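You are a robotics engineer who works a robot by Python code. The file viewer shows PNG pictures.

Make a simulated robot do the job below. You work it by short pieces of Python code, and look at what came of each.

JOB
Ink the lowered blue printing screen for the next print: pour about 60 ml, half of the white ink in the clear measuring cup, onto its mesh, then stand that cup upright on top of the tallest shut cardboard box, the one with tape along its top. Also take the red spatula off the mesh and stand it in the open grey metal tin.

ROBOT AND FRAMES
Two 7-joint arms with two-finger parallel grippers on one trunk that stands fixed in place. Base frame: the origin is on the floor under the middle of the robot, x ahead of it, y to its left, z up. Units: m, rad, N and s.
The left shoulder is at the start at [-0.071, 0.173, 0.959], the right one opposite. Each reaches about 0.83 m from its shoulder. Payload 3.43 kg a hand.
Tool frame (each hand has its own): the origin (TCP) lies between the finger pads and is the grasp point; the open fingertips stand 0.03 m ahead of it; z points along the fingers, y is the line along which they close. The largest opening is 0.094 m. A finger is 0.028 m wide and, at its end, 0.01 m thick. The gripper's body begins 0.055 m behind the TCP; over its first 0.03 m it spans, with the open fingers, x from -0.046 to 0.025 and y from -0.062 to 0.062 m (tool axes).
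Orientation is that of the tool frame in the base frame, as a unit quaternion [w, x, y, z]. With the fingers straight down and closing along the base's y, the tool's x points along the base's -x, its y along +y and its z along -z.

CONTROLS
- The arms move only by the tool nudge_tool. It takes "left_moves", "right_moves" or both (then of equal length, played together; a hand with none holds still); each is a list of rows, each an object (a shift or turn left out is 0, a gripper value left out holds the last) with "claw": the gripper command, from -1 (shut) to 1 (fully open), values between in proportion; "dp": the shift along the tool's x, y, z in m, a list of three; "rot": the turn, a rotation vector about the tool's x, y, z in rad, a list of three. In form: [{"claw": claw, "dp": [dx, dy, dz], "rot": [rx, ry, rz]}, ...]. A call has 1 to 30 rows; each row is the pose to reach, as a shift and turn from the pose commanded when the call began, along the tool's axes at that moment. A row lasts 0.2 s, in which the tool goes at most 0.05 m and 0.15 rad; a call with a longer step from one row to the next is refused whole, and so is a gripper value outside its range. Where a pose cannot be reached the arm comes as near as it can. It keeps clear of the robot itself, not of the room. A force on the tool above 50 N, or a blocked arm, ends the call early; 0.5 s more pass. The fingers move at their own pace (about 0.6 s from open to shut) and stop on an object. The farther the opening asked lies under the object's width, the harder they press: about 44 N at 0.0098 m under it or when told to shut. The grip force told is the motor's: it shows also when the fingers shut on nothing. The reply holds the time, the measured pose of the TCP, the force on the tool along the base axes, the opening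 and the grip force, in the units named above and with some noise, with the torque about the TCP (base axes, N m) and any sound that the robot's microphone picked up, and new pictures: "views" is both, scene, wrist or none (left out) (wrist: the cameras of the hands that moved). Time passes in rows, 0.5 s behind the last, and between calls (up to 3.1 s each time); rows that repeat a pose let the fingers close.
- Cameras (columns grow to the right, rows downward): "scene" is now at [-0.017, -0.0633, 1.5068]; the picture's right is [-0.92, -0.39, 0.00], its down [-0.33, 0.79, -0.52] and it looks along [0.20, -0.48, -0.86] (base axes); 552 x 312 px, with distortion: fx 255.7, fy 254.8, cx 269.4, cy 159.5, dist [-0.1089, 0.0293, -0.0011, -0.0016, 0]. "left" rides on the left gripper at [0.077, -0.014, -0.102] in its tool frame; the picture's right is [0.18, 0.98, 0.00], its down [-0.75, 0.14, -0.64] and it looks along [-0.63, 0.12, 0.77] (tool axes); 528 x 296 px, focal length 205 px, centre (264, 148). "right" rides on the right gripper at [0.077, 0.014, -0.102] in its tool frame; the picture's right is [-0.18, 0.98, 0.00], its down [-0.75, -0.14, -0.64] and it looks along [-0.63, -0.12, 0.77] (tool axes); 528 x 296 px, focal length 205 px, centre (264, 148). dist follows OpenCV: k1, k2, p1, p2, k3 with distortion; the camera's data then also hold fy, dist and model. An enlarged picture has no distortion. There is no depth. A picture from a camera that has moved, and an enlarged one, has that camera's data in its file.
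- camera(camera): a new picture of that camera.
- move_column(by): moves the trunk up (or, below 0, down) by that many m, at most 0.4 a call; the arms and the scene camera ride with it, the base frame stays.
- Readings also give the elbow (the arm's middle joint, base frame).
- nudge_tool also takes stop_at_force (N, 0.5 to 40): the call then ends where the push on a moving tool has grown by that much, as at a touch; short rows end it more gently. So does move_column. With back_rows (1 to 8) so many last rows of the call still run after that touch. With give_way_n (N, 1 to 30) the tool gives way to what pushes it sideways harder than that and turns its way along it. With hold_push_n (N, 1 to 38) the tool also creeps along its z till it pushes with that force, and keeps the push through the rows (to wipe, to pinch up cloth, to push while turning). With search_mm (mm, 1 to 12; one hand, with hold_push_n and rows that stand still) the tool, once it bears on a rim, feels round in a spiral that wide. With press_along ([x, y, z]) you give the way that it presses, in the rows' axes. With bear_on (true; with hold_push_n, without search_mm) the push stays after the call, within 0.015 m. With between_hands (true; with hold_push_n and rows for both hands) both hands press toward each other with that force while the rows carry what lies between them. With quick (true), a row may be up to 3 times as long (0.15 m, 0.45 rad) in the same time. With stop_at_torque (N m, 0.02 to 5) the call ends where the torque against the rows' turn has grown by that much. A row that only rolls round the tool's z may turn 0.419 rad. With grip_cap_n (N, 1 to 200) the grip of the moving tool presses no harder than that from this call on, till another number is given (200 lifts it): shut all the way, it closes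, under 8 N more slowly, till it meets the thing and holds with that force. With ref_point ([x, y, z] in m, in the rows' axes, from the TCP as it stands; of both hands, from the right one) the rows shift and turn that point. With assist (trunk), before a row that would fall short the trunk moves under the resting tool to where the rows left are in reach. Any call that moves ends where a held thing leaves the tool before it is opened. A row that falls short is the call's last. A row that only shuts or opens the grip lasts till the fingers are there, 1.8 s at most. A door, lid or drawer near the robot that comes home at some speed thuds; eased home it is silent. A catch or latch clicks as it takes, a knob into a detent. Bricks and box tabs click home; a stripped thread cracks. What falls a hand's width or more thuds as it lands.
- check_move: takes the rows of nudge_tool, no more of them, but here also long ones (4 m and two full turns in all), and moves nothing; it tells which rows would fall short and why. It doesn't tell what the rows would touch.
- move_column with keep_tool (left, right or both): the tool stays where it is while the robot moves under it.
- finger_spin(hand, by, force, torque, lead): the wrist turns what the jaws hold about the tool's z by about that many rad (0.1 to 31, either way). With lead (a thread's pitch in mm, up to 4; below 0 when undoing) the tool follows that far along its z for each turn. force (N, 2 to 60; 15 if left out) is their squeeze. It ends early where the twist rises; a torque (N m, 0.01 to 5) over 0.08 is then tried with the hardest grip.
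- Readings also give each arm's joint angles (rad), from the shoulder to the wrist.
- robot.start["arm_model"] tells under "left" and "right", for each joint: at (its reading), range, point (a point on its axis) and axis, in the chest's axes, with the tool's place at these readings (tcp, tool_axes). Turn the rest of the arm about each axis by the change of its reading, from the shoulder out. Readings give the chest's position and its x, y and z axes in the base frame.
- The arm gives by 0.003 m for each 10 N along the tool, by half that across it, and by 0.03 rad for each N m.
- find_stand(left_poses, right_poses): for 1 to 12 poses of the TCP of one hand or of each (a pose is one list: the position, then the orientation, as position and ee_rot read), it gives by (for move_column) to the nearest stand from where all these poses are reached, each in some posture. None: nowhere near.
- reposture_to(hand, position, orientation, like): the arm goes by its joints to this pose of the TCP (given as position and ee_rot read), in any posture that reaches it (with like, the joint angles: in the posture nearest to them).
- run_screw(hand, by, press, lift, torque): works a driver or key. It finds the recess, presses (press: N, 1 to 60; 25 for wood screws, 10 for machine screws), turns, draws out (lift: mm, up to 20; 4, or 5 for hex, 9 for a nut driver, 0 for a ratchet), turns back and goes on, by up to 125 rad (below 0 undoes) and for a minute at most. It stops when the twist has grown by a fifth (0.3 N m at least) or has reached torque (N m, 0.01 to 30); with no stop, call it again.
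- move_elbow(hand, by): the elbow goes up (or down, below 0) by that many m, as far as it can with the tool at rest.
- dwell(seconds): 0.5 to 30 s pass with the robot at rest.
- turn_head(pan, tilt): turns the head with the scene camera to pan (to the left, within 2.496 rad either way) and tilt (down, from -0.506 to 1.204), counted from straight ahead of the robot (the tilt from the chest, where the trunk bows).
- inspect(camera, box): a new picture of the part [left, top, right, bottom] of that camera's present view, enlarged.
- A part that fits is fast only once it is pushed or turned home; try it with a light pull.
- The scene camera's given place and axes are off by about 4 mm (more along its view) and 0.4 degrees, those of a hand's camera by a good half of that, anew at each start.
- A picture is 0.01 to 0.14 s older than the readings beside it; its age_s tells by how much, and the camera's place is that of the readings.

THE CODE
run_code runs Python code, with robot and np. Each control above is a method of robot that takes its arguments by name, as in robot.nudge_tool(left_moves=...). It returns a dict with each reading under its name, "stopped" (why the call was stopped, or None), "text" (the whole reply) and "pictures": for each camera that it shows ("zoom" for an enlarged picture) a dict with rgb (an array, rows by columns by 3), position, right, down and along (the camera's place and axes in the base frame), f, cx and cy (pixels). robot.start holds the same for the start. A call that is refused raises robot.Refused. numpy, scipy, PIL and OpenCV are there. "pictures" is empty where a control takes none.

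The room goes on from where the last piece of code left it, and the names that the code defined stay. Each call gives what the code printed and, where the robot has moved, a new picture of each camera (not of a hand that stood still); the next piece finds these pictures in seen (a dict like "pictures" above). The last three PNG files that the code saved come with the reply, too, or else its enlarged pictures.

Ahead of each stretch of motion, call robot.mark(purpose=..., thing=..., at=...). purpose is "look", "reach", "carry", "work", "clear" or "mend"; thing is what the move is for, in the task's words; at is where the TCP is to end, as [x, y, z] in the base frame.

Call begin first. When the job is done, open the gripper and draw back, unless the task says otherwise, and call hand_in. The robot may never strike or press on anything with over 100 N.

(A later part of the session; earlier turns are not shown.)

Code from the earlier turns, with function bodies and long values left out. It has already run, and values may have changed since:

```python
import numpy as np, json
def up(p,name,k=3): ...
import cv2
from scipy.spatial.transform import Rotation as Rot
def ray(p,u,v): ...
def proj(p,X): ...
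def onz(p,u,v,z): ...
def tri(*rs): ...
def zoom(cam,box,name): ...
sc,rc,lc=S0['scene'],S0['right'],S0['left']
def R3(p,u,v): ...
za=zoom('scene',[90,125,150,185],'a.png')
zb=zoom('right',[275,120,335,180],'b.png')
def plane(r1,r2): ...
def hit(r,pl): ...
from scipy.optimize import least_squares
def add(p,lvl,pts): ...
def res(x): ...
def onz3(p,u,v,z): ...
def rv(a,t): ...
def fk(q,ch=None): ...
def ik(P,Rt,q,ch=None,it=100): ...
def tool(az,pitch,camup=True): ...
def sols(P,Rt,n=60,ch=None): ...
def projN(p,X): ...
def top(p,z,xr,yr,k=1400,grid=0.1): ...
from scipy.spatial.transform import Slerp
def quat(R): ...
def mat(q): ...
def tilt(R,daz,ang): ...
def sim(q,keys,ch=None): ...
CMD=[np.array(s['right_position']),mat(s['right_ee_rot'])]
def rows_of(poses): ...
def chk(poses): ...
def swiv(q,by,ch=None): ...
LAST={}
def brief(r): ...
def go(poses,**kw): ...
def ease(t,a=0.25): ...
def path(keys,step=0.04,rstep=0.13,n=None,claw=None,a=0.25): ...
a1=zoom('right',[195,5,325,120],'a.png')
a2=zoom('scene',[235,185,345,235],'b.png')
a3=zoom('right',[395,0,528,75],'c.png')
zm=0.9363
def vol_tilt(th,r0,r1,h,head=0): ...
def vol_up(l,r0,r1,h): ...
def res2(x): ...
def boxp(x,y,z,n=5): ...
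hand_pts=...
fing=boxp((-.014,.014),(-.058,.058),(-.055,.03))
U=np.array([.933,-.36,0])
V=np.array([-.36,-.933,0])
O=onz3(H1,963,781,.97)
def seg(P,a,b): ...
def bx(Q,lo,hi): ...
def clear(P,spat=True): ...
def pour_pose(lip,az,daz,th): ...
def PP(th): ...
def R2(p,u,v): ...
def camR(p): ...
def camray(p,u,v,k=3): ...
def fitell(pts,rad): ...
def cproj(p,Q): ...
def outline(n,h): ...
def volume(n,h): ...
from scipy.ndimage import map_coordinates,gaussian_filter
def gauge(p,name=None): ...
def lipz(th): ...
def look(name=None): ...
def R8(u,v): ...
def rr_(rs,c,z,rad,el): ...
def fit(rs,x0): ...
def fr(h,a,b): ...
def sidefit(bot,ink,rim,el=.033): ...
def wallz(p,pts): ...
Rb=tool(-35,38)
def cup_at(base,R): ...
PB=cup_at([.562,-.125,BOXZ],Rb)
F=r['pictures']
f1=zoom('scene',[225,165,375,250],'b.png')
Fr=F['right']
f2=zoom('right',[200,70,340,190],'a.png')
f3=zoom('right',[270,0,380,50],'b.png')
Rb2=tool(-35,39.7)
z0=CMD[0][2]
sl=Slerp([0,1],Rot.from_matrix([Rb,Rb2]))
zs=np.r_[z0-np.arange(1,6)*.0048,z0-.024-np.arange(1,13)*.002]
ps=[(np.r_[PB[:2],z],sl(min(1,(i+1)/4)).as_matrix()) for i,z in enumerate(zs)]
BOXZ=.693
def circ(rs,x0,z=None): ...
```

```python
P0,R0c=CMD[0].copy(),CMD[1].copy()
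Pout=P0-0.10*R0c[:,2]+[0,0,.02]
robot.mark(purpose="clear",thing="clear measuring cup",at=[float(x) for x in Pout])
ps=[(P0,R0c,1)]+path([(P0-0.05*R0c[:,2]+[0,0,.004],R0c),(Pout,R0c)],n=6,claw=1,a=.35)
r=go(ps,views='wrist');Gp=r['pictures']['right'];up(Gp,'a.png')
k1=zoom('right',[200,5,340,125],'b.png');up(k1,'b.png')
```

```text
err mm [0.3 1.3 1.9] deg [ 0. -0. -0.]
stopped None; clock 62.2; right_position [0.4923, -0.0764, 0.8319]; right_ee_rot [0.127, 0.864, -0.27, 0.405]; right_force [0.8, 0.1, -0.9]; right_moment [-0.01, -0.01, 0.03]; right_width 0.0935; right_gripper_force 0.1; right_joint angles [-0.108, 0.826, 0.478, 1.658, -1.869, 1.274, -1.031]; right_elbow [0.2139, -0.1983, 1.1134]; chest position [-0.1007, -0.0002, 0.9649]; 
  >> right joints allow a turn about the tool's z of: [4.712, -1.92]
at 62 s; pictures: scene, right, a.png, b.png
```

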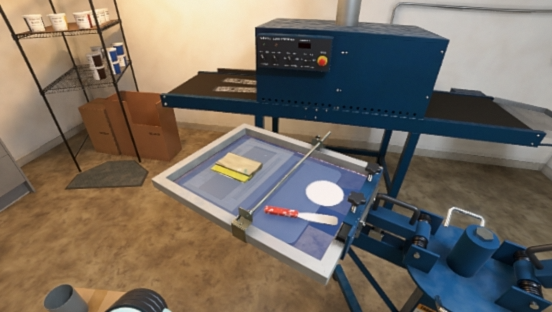

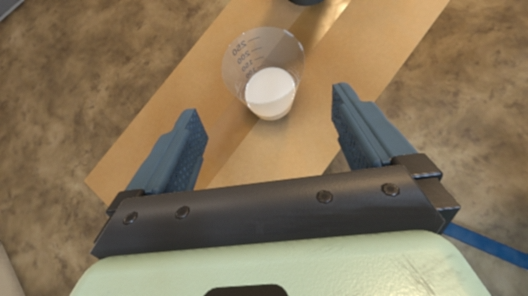

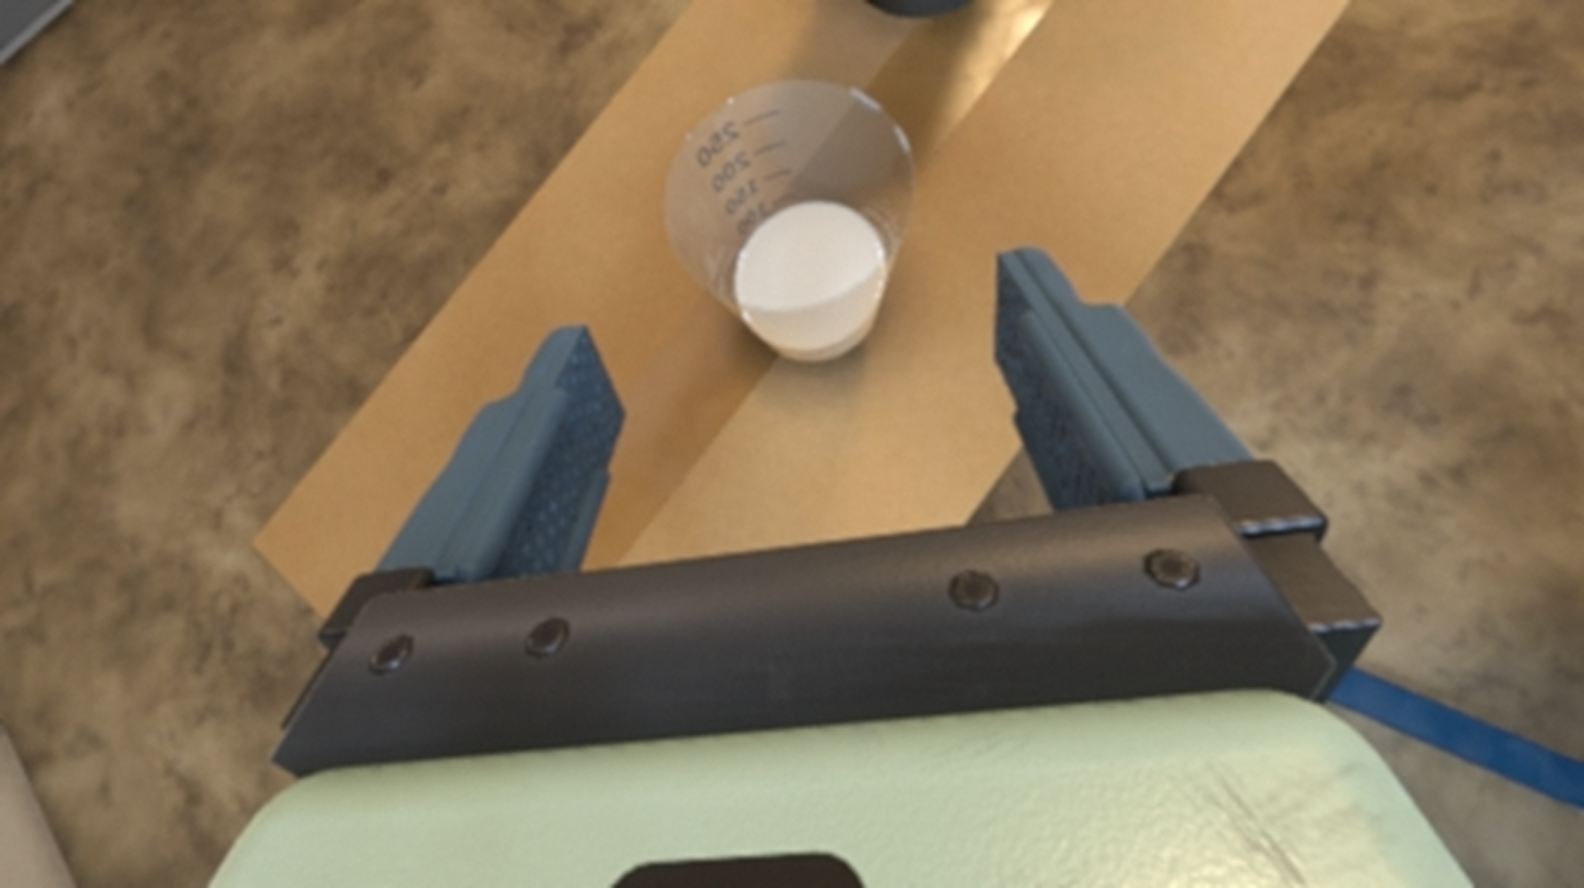

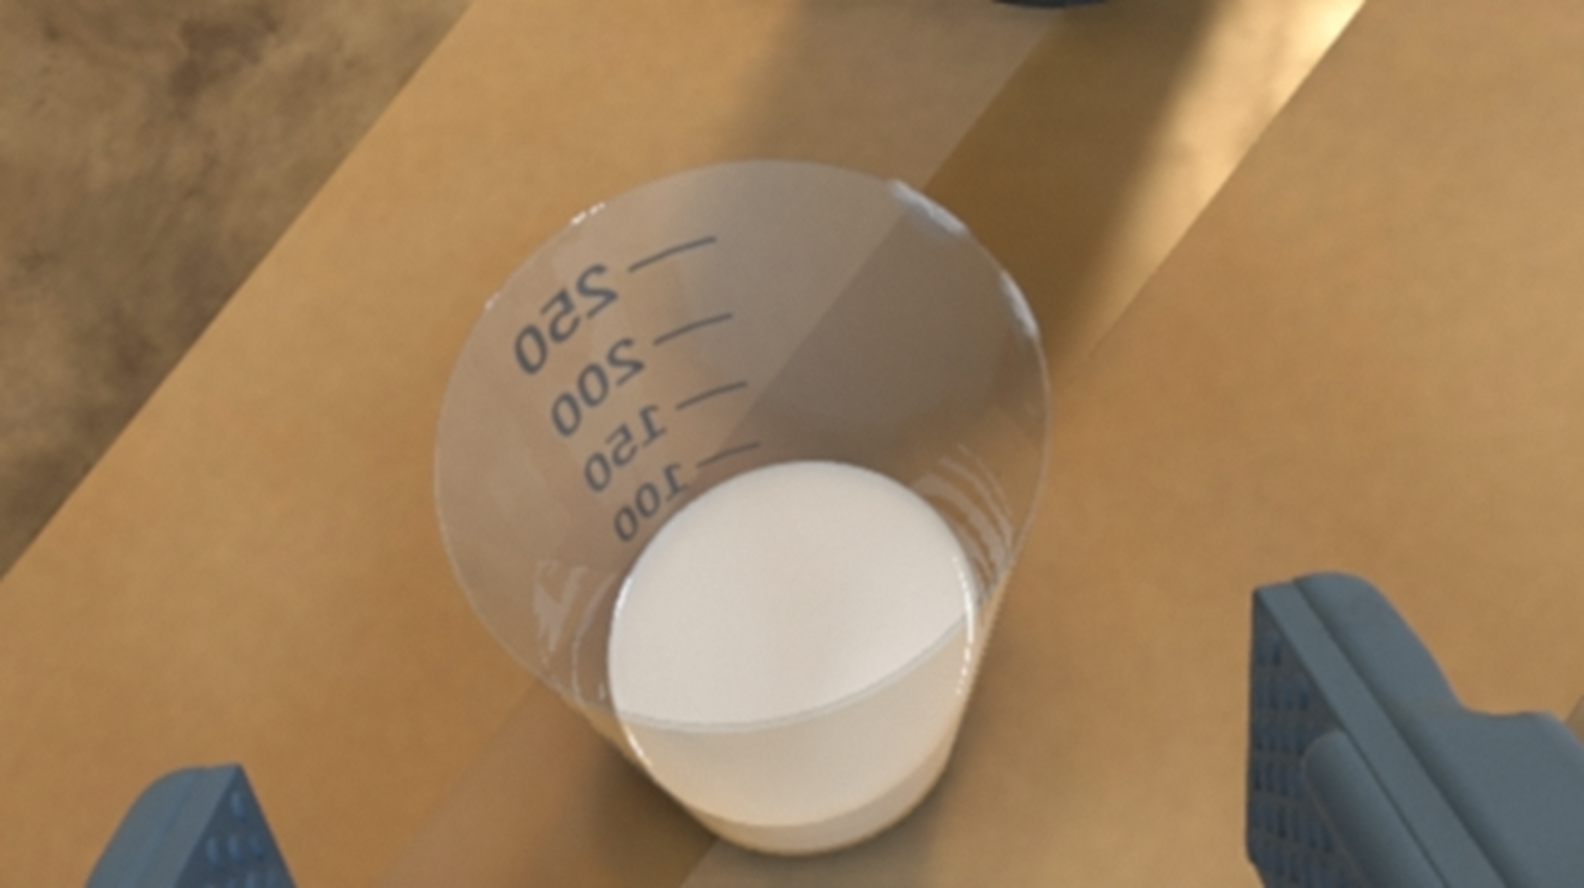

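```python
def single(p,rim,ink,bot,zb,c0):
    rim,ink,bot=[[R3(p,*q) for q in L] for L in (rim,ink,bot)]
    def g(x): return rr_(bot,x[:2],zb,x[2],0)+rr_(ink,x[:2],zb+x[5],x[2]+(x[3]-x[2])*x[5]/x[4]-.0004,0)+rr_(rim,x[:2],zb+x[4],x[3],0)
    ff=least_squares(g,[*c0,.03,.04,.082,.03]);x=ff.x;print(x.round(4).tolist(),round(np.std(ff.fun)*1000,2),'V',vol_up(x[5],x[2]-.0004,x[3]-.0004,x[4]))
single(a1,[(427,390),(445,290),(500,192),(600,105),(720,52),(820,40),(900,49),(1000,93),(1080,175),(1125,300),(1110,420),(1060,510),(950,610),(850,655),(740,671),(660,664),(530,598),(455,500)],[(589,580),(610,485),(680,398),(760,352),(850,336),(950,358),(1030,425),(1067,520),(1050,620),(990,705),(900,762),(810,777),(720,762),(640,708)],[(740,815),(790,843),(850,852),(910,842),(960,815),(1005,770)],zm,(.286,-.697))
single(k1,[(434,460),(450,375),(490,300),(580,218),(680,172),(770,159),(890,180),(965,230),(1030,320),(1051,420),(1030,530),(970,618),(880,690),(780,727),(700,732),(620,720),(520,665),(460,580)],[(609,660),(625,585),(680,510),(750,470),(815,461),(890,480),(950,535),(977,620),(962,700),(920,770),(860,812),(780,827),(700,811),(640,760)],[(700,822),(745,848),(800,855),(860,843),(910,812),(940,775)],BOXZ,(.562,-.125))
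Rs=tool(-180,90);SG=np.array([.034,-.6575,.9695])
keys=[([.42,-.24,.985],tool(-70,50)),([.25,-.48,1.1],tool(-120,69)),([.08,-.63,1.1],tool(-168,86)),(SG+[0,0,.08],Rs)]
ps=path(keys,step=.046,rstep=.14,a=.2);print(len(ps))
ps=[(P,R,float(np.interp(i,[8,18],[1,.1]))) for i,(P,R,_) in enumerate(ps)]
hp=np.vstack([hand_pts,fing])
def clear2(P):
    c=clear(P,False);Q=np.c_[(P-O)@U,(P-O)@V,P[:,2]]
    c['knob']=min(np.linalg.norm(P-[-.141,-.62,1.07],axis=1).min(),np.linalg.norm(P-[-.2,-.776,1.07],axis=1).min())-.03
    c['plate']=bx(Q,[-.07,.095,.9],[-.008,.37,1.03]).min();c['back']=bx(Q,[-.06,0,.9],[0.003,.5,.974]).min();c['mesh']=bx(Q,[0,0,.9],[.63,.5,zm]).min();return c
q=np.array(LAST['right_joint angles'])
for P,R,_ in ps[1::2]+[(SG,Rs,0)]:
    c=clear2(hp@R.T+P);k=min(c,key=c.get);q,e=ik(P,R,q);print(P,k,round(c[k],3),q,fk(q)[2][3])
print(c)
print(chk(ps[1::2]+[(SG,Rs)])['text'])
```

```text
[0.2864, -0.6939, 0.0288, 0.04, 0.0857, 0.0417] 0.2 V 127.52157465321926
[0.5636, -0.1251, 0.0288, 0.04, 0.0866, 0.0265] 0.47 V 75.63258786787418
26
[ 0.488 -0.089  0.843] near 0.475 [-0.095  0.789  0.489  1.662 -1.824  1.288 -1.041] [ 0.208 -0.206  1.121]
[ 0.476 -0.123  0.881] near 0.434 [-0.059  0.683  0.523  1.667 -1.685  1.337 -1.071] [ 0.19  -0.224  1.146]
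[ 0.451 -0.179  0.937] near 0.372 [ 0.009  0.527  0.559  1.643 -1.479  1.42  -1.124] [ 0.157 -0.248  1.178]
[ 0.419 -0.242  0.986] near 0.307 [ 0.098  0.384  0.569  1.589 -1.291  1.507 -1.181] [ 0.122 -0.268  1.202]
[ 0.379 -0.309  1.03 ] near 0.241 [ 0.237  0.221  0.556  1.539 -1.099  1.533 -1.225] [ 0.078 -0.284  1.226]
[ 0.33  -0.381  1.07 ] clamp 0.167 [ 0.394  0.085  0.496  1.446 -0.907  1.569 -1.318] [ 0.039 -0.289  1.242]
[ 0.278 -0.447  1.096] clamp 0.109 [ 0.543  0.018  0.388  1.317 -0.734  1.623 -1.416] [ 0.019 -0.292  1.248]
[ 0.228 -0.503  1.1  ] clamp 0.061 [ 0.685 -0.003  0.255  1.228 -0.567  1.634 -1.456] [ 0.01  -0.297  1.248]
[ 0.178 -0.552  1.1  ] clamp 0.042 [ 0.826 -0.001  0.112  1.15  -0.386  1.625 -1.472] [ 0.005 -0.306  1.246]
[ 0.126 -0.596  1.1  ] clamp 0.042 [ 0.972  0.057 -0.034  1.021 -0.185  1.666 -1.488] [ 0.006 -0.326  1.236]
[ 0.076 -0.632  1.099] rod 0.053 [ 1.134  0.158 -0.159  0.856  0.028  1.751 -1.486] [ 0.004 -0.356  1.217]
[ 0.045 -0.652  1.065] rod 0.03 [ 1.225  0.168 -0.204  0.972  0.134  1.633 -1.461] [-0.004 -0.361  1.216]
[ 0.034 -0.657  1.05 ] rod 0.032 [ 1.252  0.175 -0.217  1.017  0.168  1.586 -1.455] [-0.006 -0.363  1.215]
[ 0.034 -0.657  0.97 ] mesh 0.003 [ 1.225  0.176 -0.207  1.281  0.158  1.32  -1.463] [-0.003 -0.363  1.214]
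{'rod': np.float64(0.009020364859522137), 'near': np.float64(0.06336119999999996), 'back': np.float64(0.09230057214129282), 'knob': np.float64(0.04536743328520612), 'clamp': np.float64(0.037501268003228866), 'mesh': np.float64(0.0031999999999999806), 'plate': np.float64(0.06126864954942288)}
every row is in reach
at 62 s; pictures: scene
```

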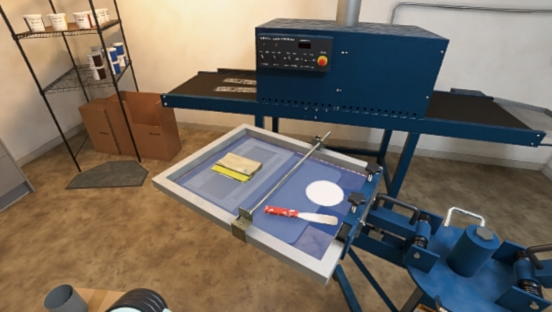

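```python
k2=zoom('right',[235,60,305,125],'a.png')
def refine(p,pts,k=3,n=72,w=4):
    P=(np.array(pts,float)+.5)/k-.5;(cx,cy),(a,b),an=cv2.fitEllipse(P.astype('f4'));an=np.radians(an)
    g=gaussian_filter(p['rgb'][:,:,2].astype(float)*.5+p['rgb'][:,:,1]*.5,.6);out=[]
    for t in np.linspace(0,2*np.pi,n,endpoint=False):
        v=np.array([[np.cos(an),-np.sin(an)],[np.sin(an),np.cos(an)]])@np.array([a/2*np.cos(t),b/2*np.sin(t)]);u=v/np.linalg.norm(v)
        ss=np.arange(-w,w,.1);L=map_coordinates(g,(np.array([cx,cy])+v+ss[:,None]*u).T[::-1],order=3);dl=-np.gradient(L)
        i=dl.argmax()
        if dl[i]>.6 and 2<i<len(ss)-3: out.append(np.array([cx,cy])+v+ss[i]*u)
    return np.array(out)
rimA=[(427,390),(445,290),(500,192),(600,105),(720,52),(820,40),(900,49),(1000,93),(1080,175),(1125,300),(1110,420),(1060,510),(950,610),(850,655),(740,671),(660,664),(530,598),(455,500)]
inkA=[(589,580),(610,485),(680,398),(760,352),(850,336),(950,358),(1030,425),(1067,520),(1050,620),(990,705),(900,762),(810,777),(720,762),(640,708)]
botA=[(740,815),(790,843),(850,852),(910,842),(960,815),(1005,770)]
rimK=[(434,460),(450,375),(490,300),(580,218),(680,172),(770,159),(890,180),(965,230),(1030,320),(1051,420),(1030,530),(970,618),(880,690),(780,727),(700,732),(620,720),(520,665),(460,580)]
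inkK=[(609,660),(625,585),(680,510),(750,470),(815,461),(890,480),(950,535),(977,620),(962,700),(920,770),(860,812),(780,827),(700,811),(640,760)]
botK=[(700,822),(745,848),(800,855),(860,843),(910,812),(940,775)]
def single2(p,rim,ink,bot,zb,c0,az,free):
    a=np.radians(az);M=np.array([[np.cos(a),-np.sin(a),0],[np.sin(a),np.cos(a),0],[0,0,1]])
    rim,bot=[[R3(p,*q) for q in L] for L in (rim,bot)];ip=refine(p,ink,w=2);ink=[ray(p,*q) for q in ip]
    def g(x):
        c=np.r_[x[:2],zb];r0,r1,h,L,el=x[2:7];sl=x[7:9]*free;out=[]
        for rs,z,s_,dr in((bot,0,(0,0),0),(ink,L,sl,-.0004),(rim,h,(0,0),0)):
            for o,d in rs:
                o=M.T@(o-c);d=M.T@d;n=np.r_[-np.array(s_),1];Q=o+d*(z-o@n)/(d@n);out.append(np.hypot(Q[0]/(1+el),Q[1]*(1+el))-(r0+(r1-r0)*Q[2]/h+dr))
        return np.array(out)*1000
    ff=least_squares(g,[*c0,.03,.04,.082,.03,0,0,0],loss='soft_l1',f_scale=.3);x=ff.x;print(x.round(4).tolist(),round(np.std(ff.fun),2),'V',round(vol_up(x[5],x[2]-.0004,x[3]-.0004,x[4]),1));return ip
for fr_ in (0,1):
    single2(a1,rimA,inkA,botA,zm,(.286,-.697),-105,fr_);ip=single2(k1,rimK,inkK,botK,BOXZ,(.562,-.125),-35,fr_)
up(k2,'a.png')
k3=robot.camera(camera='left')['pictures']['left'];up(k3,'b.png')
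```

```text
[0.2865, -0.6937, 0.0287, 0.04, 0.0858, 0.0422, -0.0002, 0.0, 0.0] 0.16 V 128.3
[0.5634, -0.1252, 0.0285, 0.0399, 0.0868, 0.0272, 0.0081, 0.0, 0.0] 0.55 V 76.2
[0.2864, -0.6941, 0.029, 0.0401, 0.0854, 0.0417, 0.0022, -0.0094, 0.0058] 0.15 V 128.8
[0.5632, -0.1244, 0.0281, 0.0397, 0.0877, 0.028, 0.0005, 0.0298, -0.0947] 0.25 V 76.9
at 62 s; pictures: a.png, b.png
```

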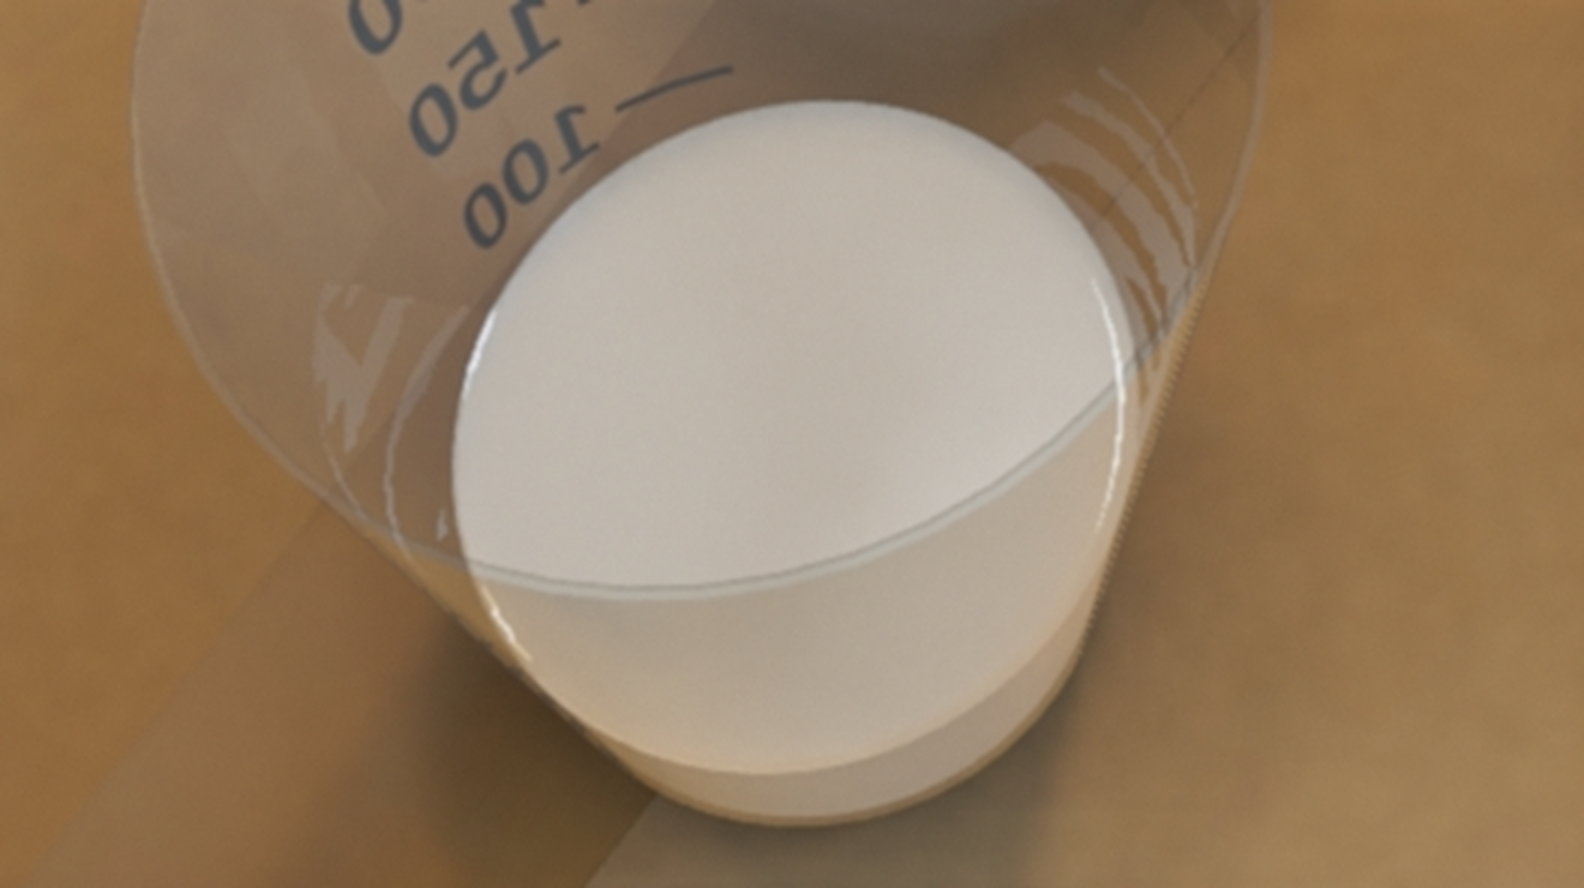

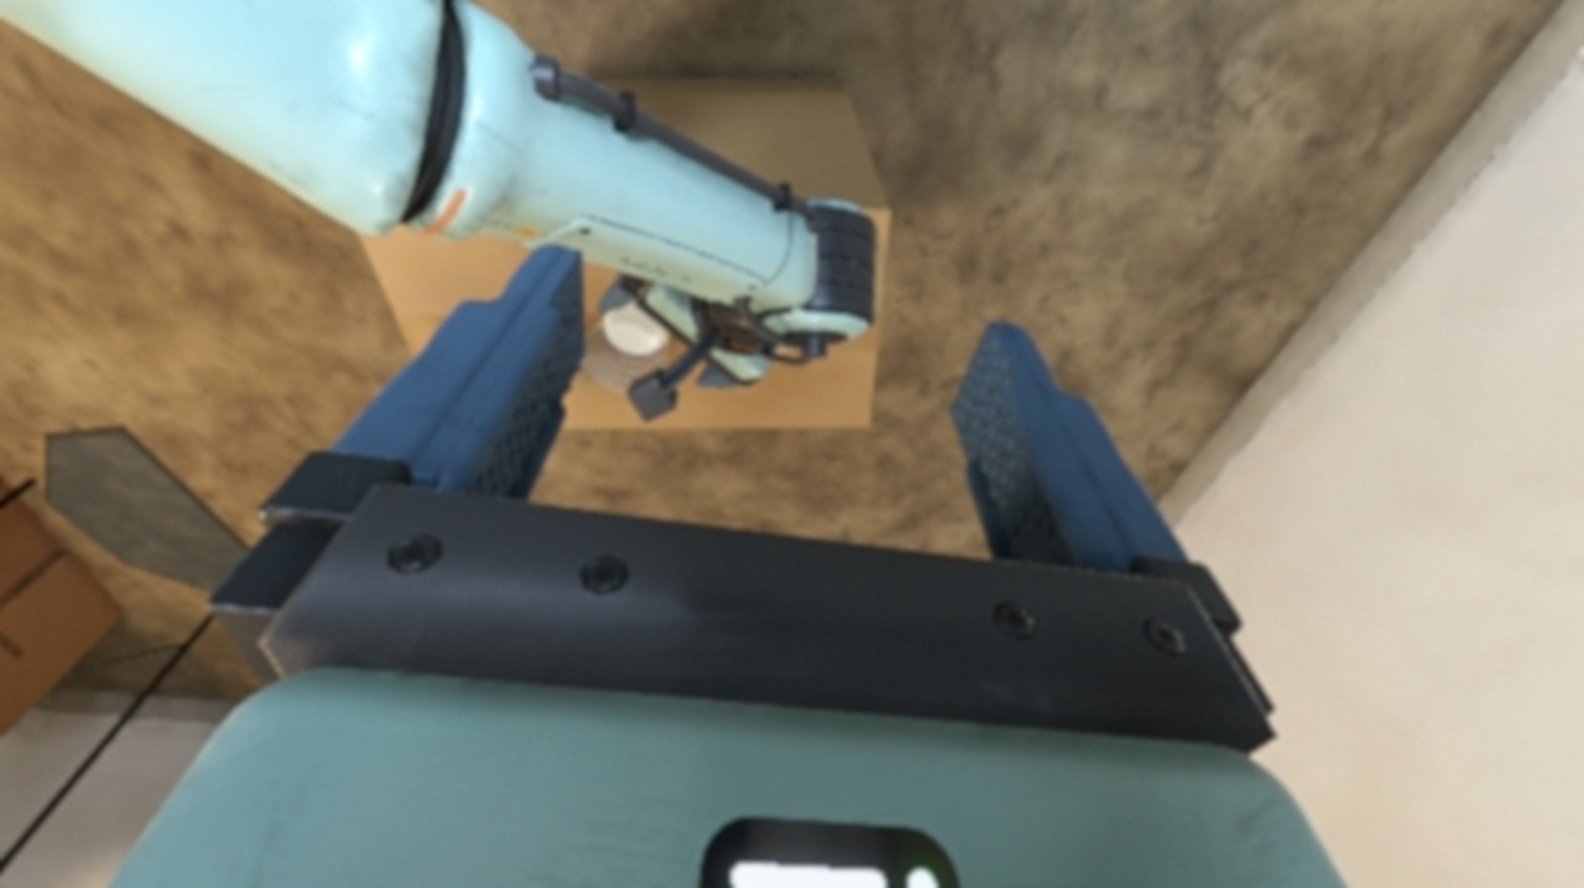

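```python
def fromrim(p,rim,inkrays,c0,az,k):
    a=np.radians(az);M=np.array([[np.cos(a),-np.sin(a),0],[np.sin(a),np.cos(a),0],[0,0,1]]);rim=[R3(p,*q) for q in rim]
    def g(x):
        out=[]
        for rs,z,s_,dr in((inkrays,-x[3],x[4:6],-.0004),(rim,0,(0,0),0)):
            for o,d in rs:
                o=M.T@(o-x[:3]);d=M.T@d;n=np.r_[-np.array(s_),1];Q=o+d*(z-o@n)/(d@n);out.append(np.hypot(Q[0],Q[1])-(.04+k*Q[2]+dr))
        return np.array(out)*1000
    ff=least_squares(g,[*c0,.05,0,0],loss='soft_l1',f_scale=.3);print(ff.x.round(4).tolist(),round(np.std(ff.fun),2));return ff.x[3]
ink2=[R3(k2,*q) for q in [(453,470),(466,375),(505,285),(570,205),(650,143),(740,108),(830,100),(920,114),(1010,158),(1080,232),(1120,320),(1128,420),(1105,530),(1050,625),(970,700),(880,752),(780,773),(690,766),(610,735),(530,668),(475,575)]]
for k in (.12,.13,.14):
    d0=fromrim(a1,rimA,[R3(a1,*q) for q in inkA],(.286,-.697,1.02),-105,k);d1_=fromrim(k1,rimK,ink2,(.562,-.125,.778),-35,k)
    print(k,'poured',fr(d1_-d0,.0396-k*d0,.0396-k*d1_))
```

```text
[0.2863, -0.6942, 1.0217, 0.044, -0.0227, -0.0062] 0.27
[0.5649, -0.1255, 0.7781, 0.0619, 0.0268, -0.0868] 0.55
0.12 poured 62.047853910349964
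[0.2864, -0.6938, 1.0221, 0.0438, -0.0066, -0.0034] 0.18
[0.5643, -0.1251, 0.7789, 0.0613, 0.0526, -0.0822] 0.35
0.13 poured 58.95876328802534
[0.2865, -0.6933, 1.0226, 0.0436, 0.0084, -0.002] 0.21
[0.5637, -0.1247, 0.7797, 0.0606, 0.0697, -0.0829] 0.23
0.14 poured 55.646116449161916
at 62 s; pictures: none, as the robot has not moved
```

```python
robot.mark(purpose="reach",thing="red spatula",at=[float(x) for x in SG])
r=go(ps,views='both');Hh=r['pictures'];up(Hh['right'],'a.png')
m1=zoom('right',[170,0,370,190],'b.png');up(m1,'b.png')
```

```text
err mm [-3.2  3.8  0.7] deg [ 0.   -0.11 -0.23]
stopped None; clock 67.9; right_position [0.0308, -0.6537, 1.0502]; right_ee_rot [0.001, 0.002, 1.0, 0.0]; right_force [0.5, -0.2, 0.0]; right_moment [0.0, 0.02, 0.0]; right_width 0.0515; right_gripper_force 0.0; right_joint angles [1.127, 0.164, -0.38, 1.047, 0.204, 1.58, -1.48]; right_elbow [-0.0012, -0.358, 1.2163]; chest position [-0.1007, -0.0003, 0.9649]; 
  >> right joints allow a turn about the tool's z of: [4.538, -1.571]
at 68 s; pictures: scene, right, a.png, b.png
```

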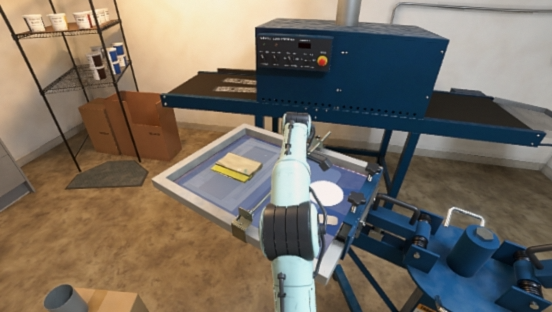

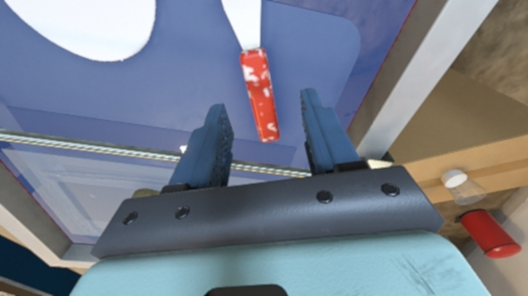

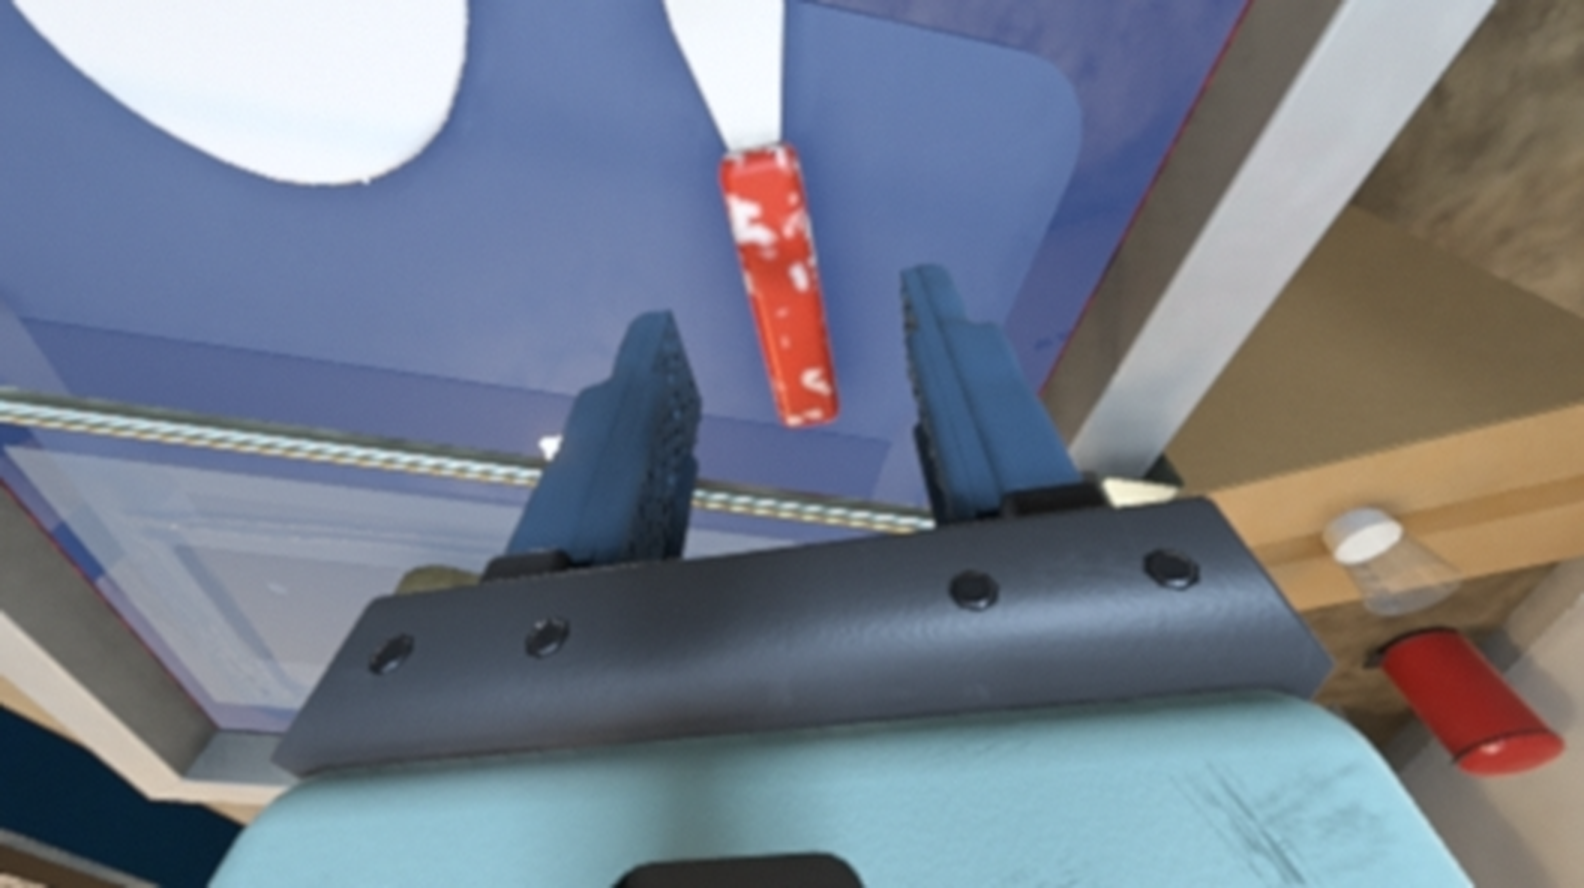

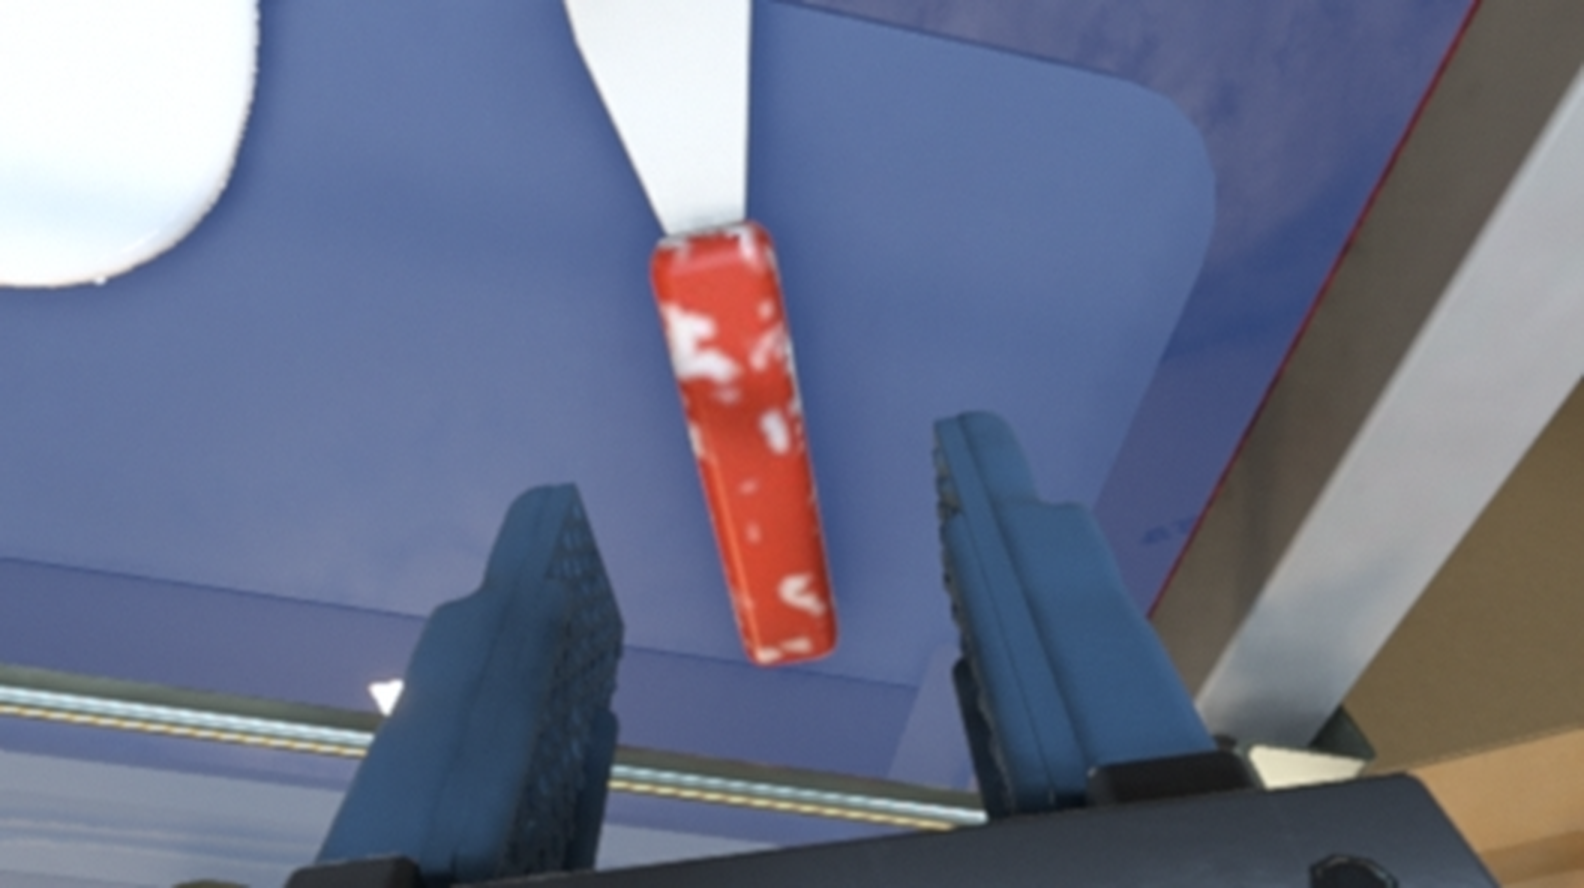

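```python
CMD[:]=[np.array(LAST['right_position']),mat(LAST['right_ee_rot'])]
for a_,b_,c_ in [((640,444),(678,406),(753,531)),((693,458),(811,360),(749,487)),((474,407),(275,545),(767,654)),((474,435),(348,605),(797,645))]:
    X,e=tri(R3(a3,*b_),R3(m1,*c_));X2,e2_=tri(R3(a2,*a_),R3(m1,*c_));print(X.round(4).tolist(),np.round(e,4),X2.round(4).tolist())
print([onz3(m1,*q,.949).tolist() for q in [(651,270),(772,245),(745,650),(838,635),(705,228)]])
print('blade',[onz3(m1,*q,.943).tolist() for q in [(574,35),(750,5)]])
pl=plane(R3(a3,882,0),R3(a3,1112,886));print('rod',hit(R3(m1,0,690),pl),hit(R3(m1,360,737),pl),hit(R3(m1,970,812),pl))
pl=plane(R3(f1,305,490),R3(f1,788,0));print('rod',hit(R3(m1,0,690),pl),hit(R3(m1,360,737),pl),hit(R3(m1,970,812),pl))
m2=zoom('scene',[270,120,390,250],'a.png');up(m2,'a.png',2)
print('puddle near edge',onz3(Hh['right'],467,20,zm+.002))
```

```text
[0.0732, -0.6633, 0.9483] [0.001 0.001] [0.0769, -0.6642, 0.9468]
[0.0613, -0.6619, 0.9487] [0.001 0.001] [0.0649, -0.6626, 0.9469]
[0.111, -0.6669, 0.9482] [0. 0.] [0.1153, -0.6681, 0.9458]
[0.1091, -0.6582, 0.9488] [0. 0.] [0.1133, -0.6594, 0.9464]
[[0.0098, -0.671, 0.949], [0.0098, -0.6462, 0.949], [0.1078, -0.6719, 0.949], [0.1076, -0.6469, 0.949], [0.0042, -0.6586, 0.949]]
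blade [[-0.0303, -0.675, 0.943], [-0.0286, -0.643, 0.943]]
rod [ 0.047 -0.809  1.006] [ 0.072 -0.744  1.007] [ 0.118 -0.622  1.006]
rod [ 0.058 -0.829  0.989] [ 0.084 -0.756  0.991] [ 0.136 -0.621  0.991]
puddle near edge [-0.042 -0.733  0.938]
at 68 s; pictures: a.png
```

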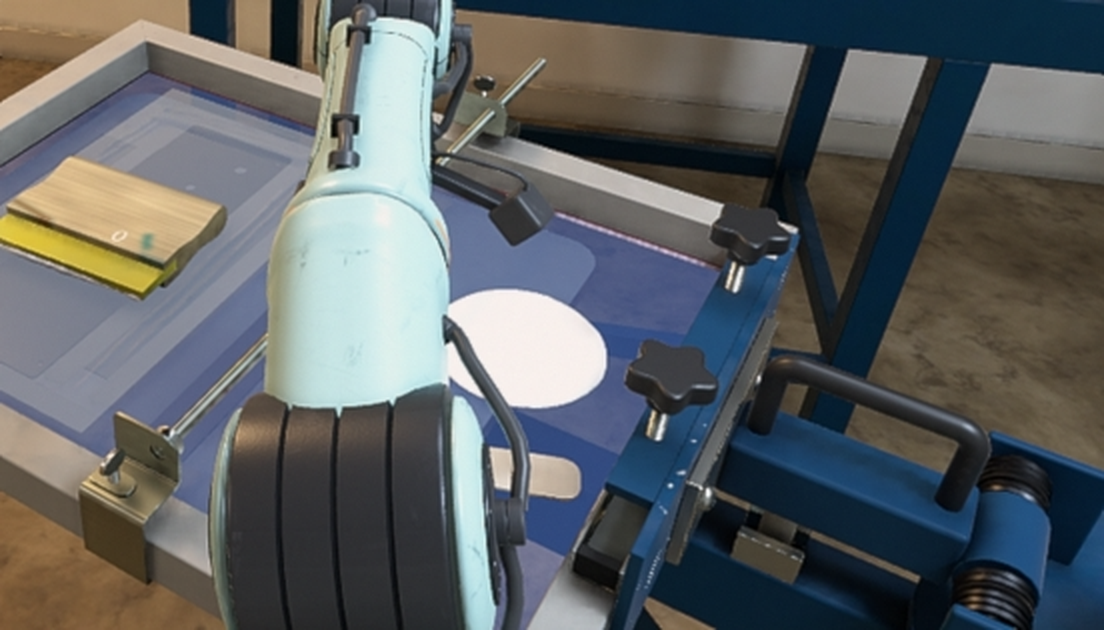

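```python
SG=np.array([.031,-.659,.9655])
robot.mark(purpose="reach",thing="red spatula",at=[float(x) for x in SG])
ps=path([(SG+[0,0,.04],Rs),(SG,Rs)],n=18,a=.12)
r=go(ps,stop_at_force=4)
if r['right_position'][2]<.971:
    r=go([(CMD[0],CMD[1],-1)],grip_cap_n=40,views='both')
n1=zoom('right',[150,0,400,190],'a.png');up(n1,'a.png')
```

```text
err mm [ 0.2  0.  -2.1] deg [-0.   -0.11 -0.34]
stopped None; clock 72.1; right_position [0.0312, -0.659, 0.9634]; right_ee_rot [0.001, 0.003, 1.0, 0.0]; right_force [-0.1, -0.6, -0.5]; right_moment [-0.03, 0.03, -0.04]; right_width 0.0515; right_gripper_force 0.1; right_joint angles [1.171, 0.188, -0.286, 1.285, 0.185, 1.312, -1.484]; right_elbow [0.0018, -0.3636, 1.2094]; chest position [-0.1007, -0.0002, 0.9648]; 
  >> right joints allow a turn about the tool's z of: [4.538, -1.571]
err mm [ 0.2  0.  -2.3] deg [ 0.11 -0.   -0.23]
stopped None; clock 73.1; right_position [0.0312, -0.659, 0.9632]; right_ee_rot [0.0, 0.002, 1.0, 0.001]; right_force [-0.5, 0.6, 0.2]; right_moment [0.03, -0.02, -0.03]; right_width 0.0248; right_gripper_force 44.0; right_joint angles [1.171, 0.188, -0.286, 1.285, 0.185, 1.312, -1.484]; right_elbow [0.0018, -0.3636, 1.2094]; chest position [-0.1007, -0.0002, 0.9648]; 
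  >> right joints allow a turn about the tool's z of: [4.538, -1.571]
at 73 s; pictures: scene, right, a.png
```

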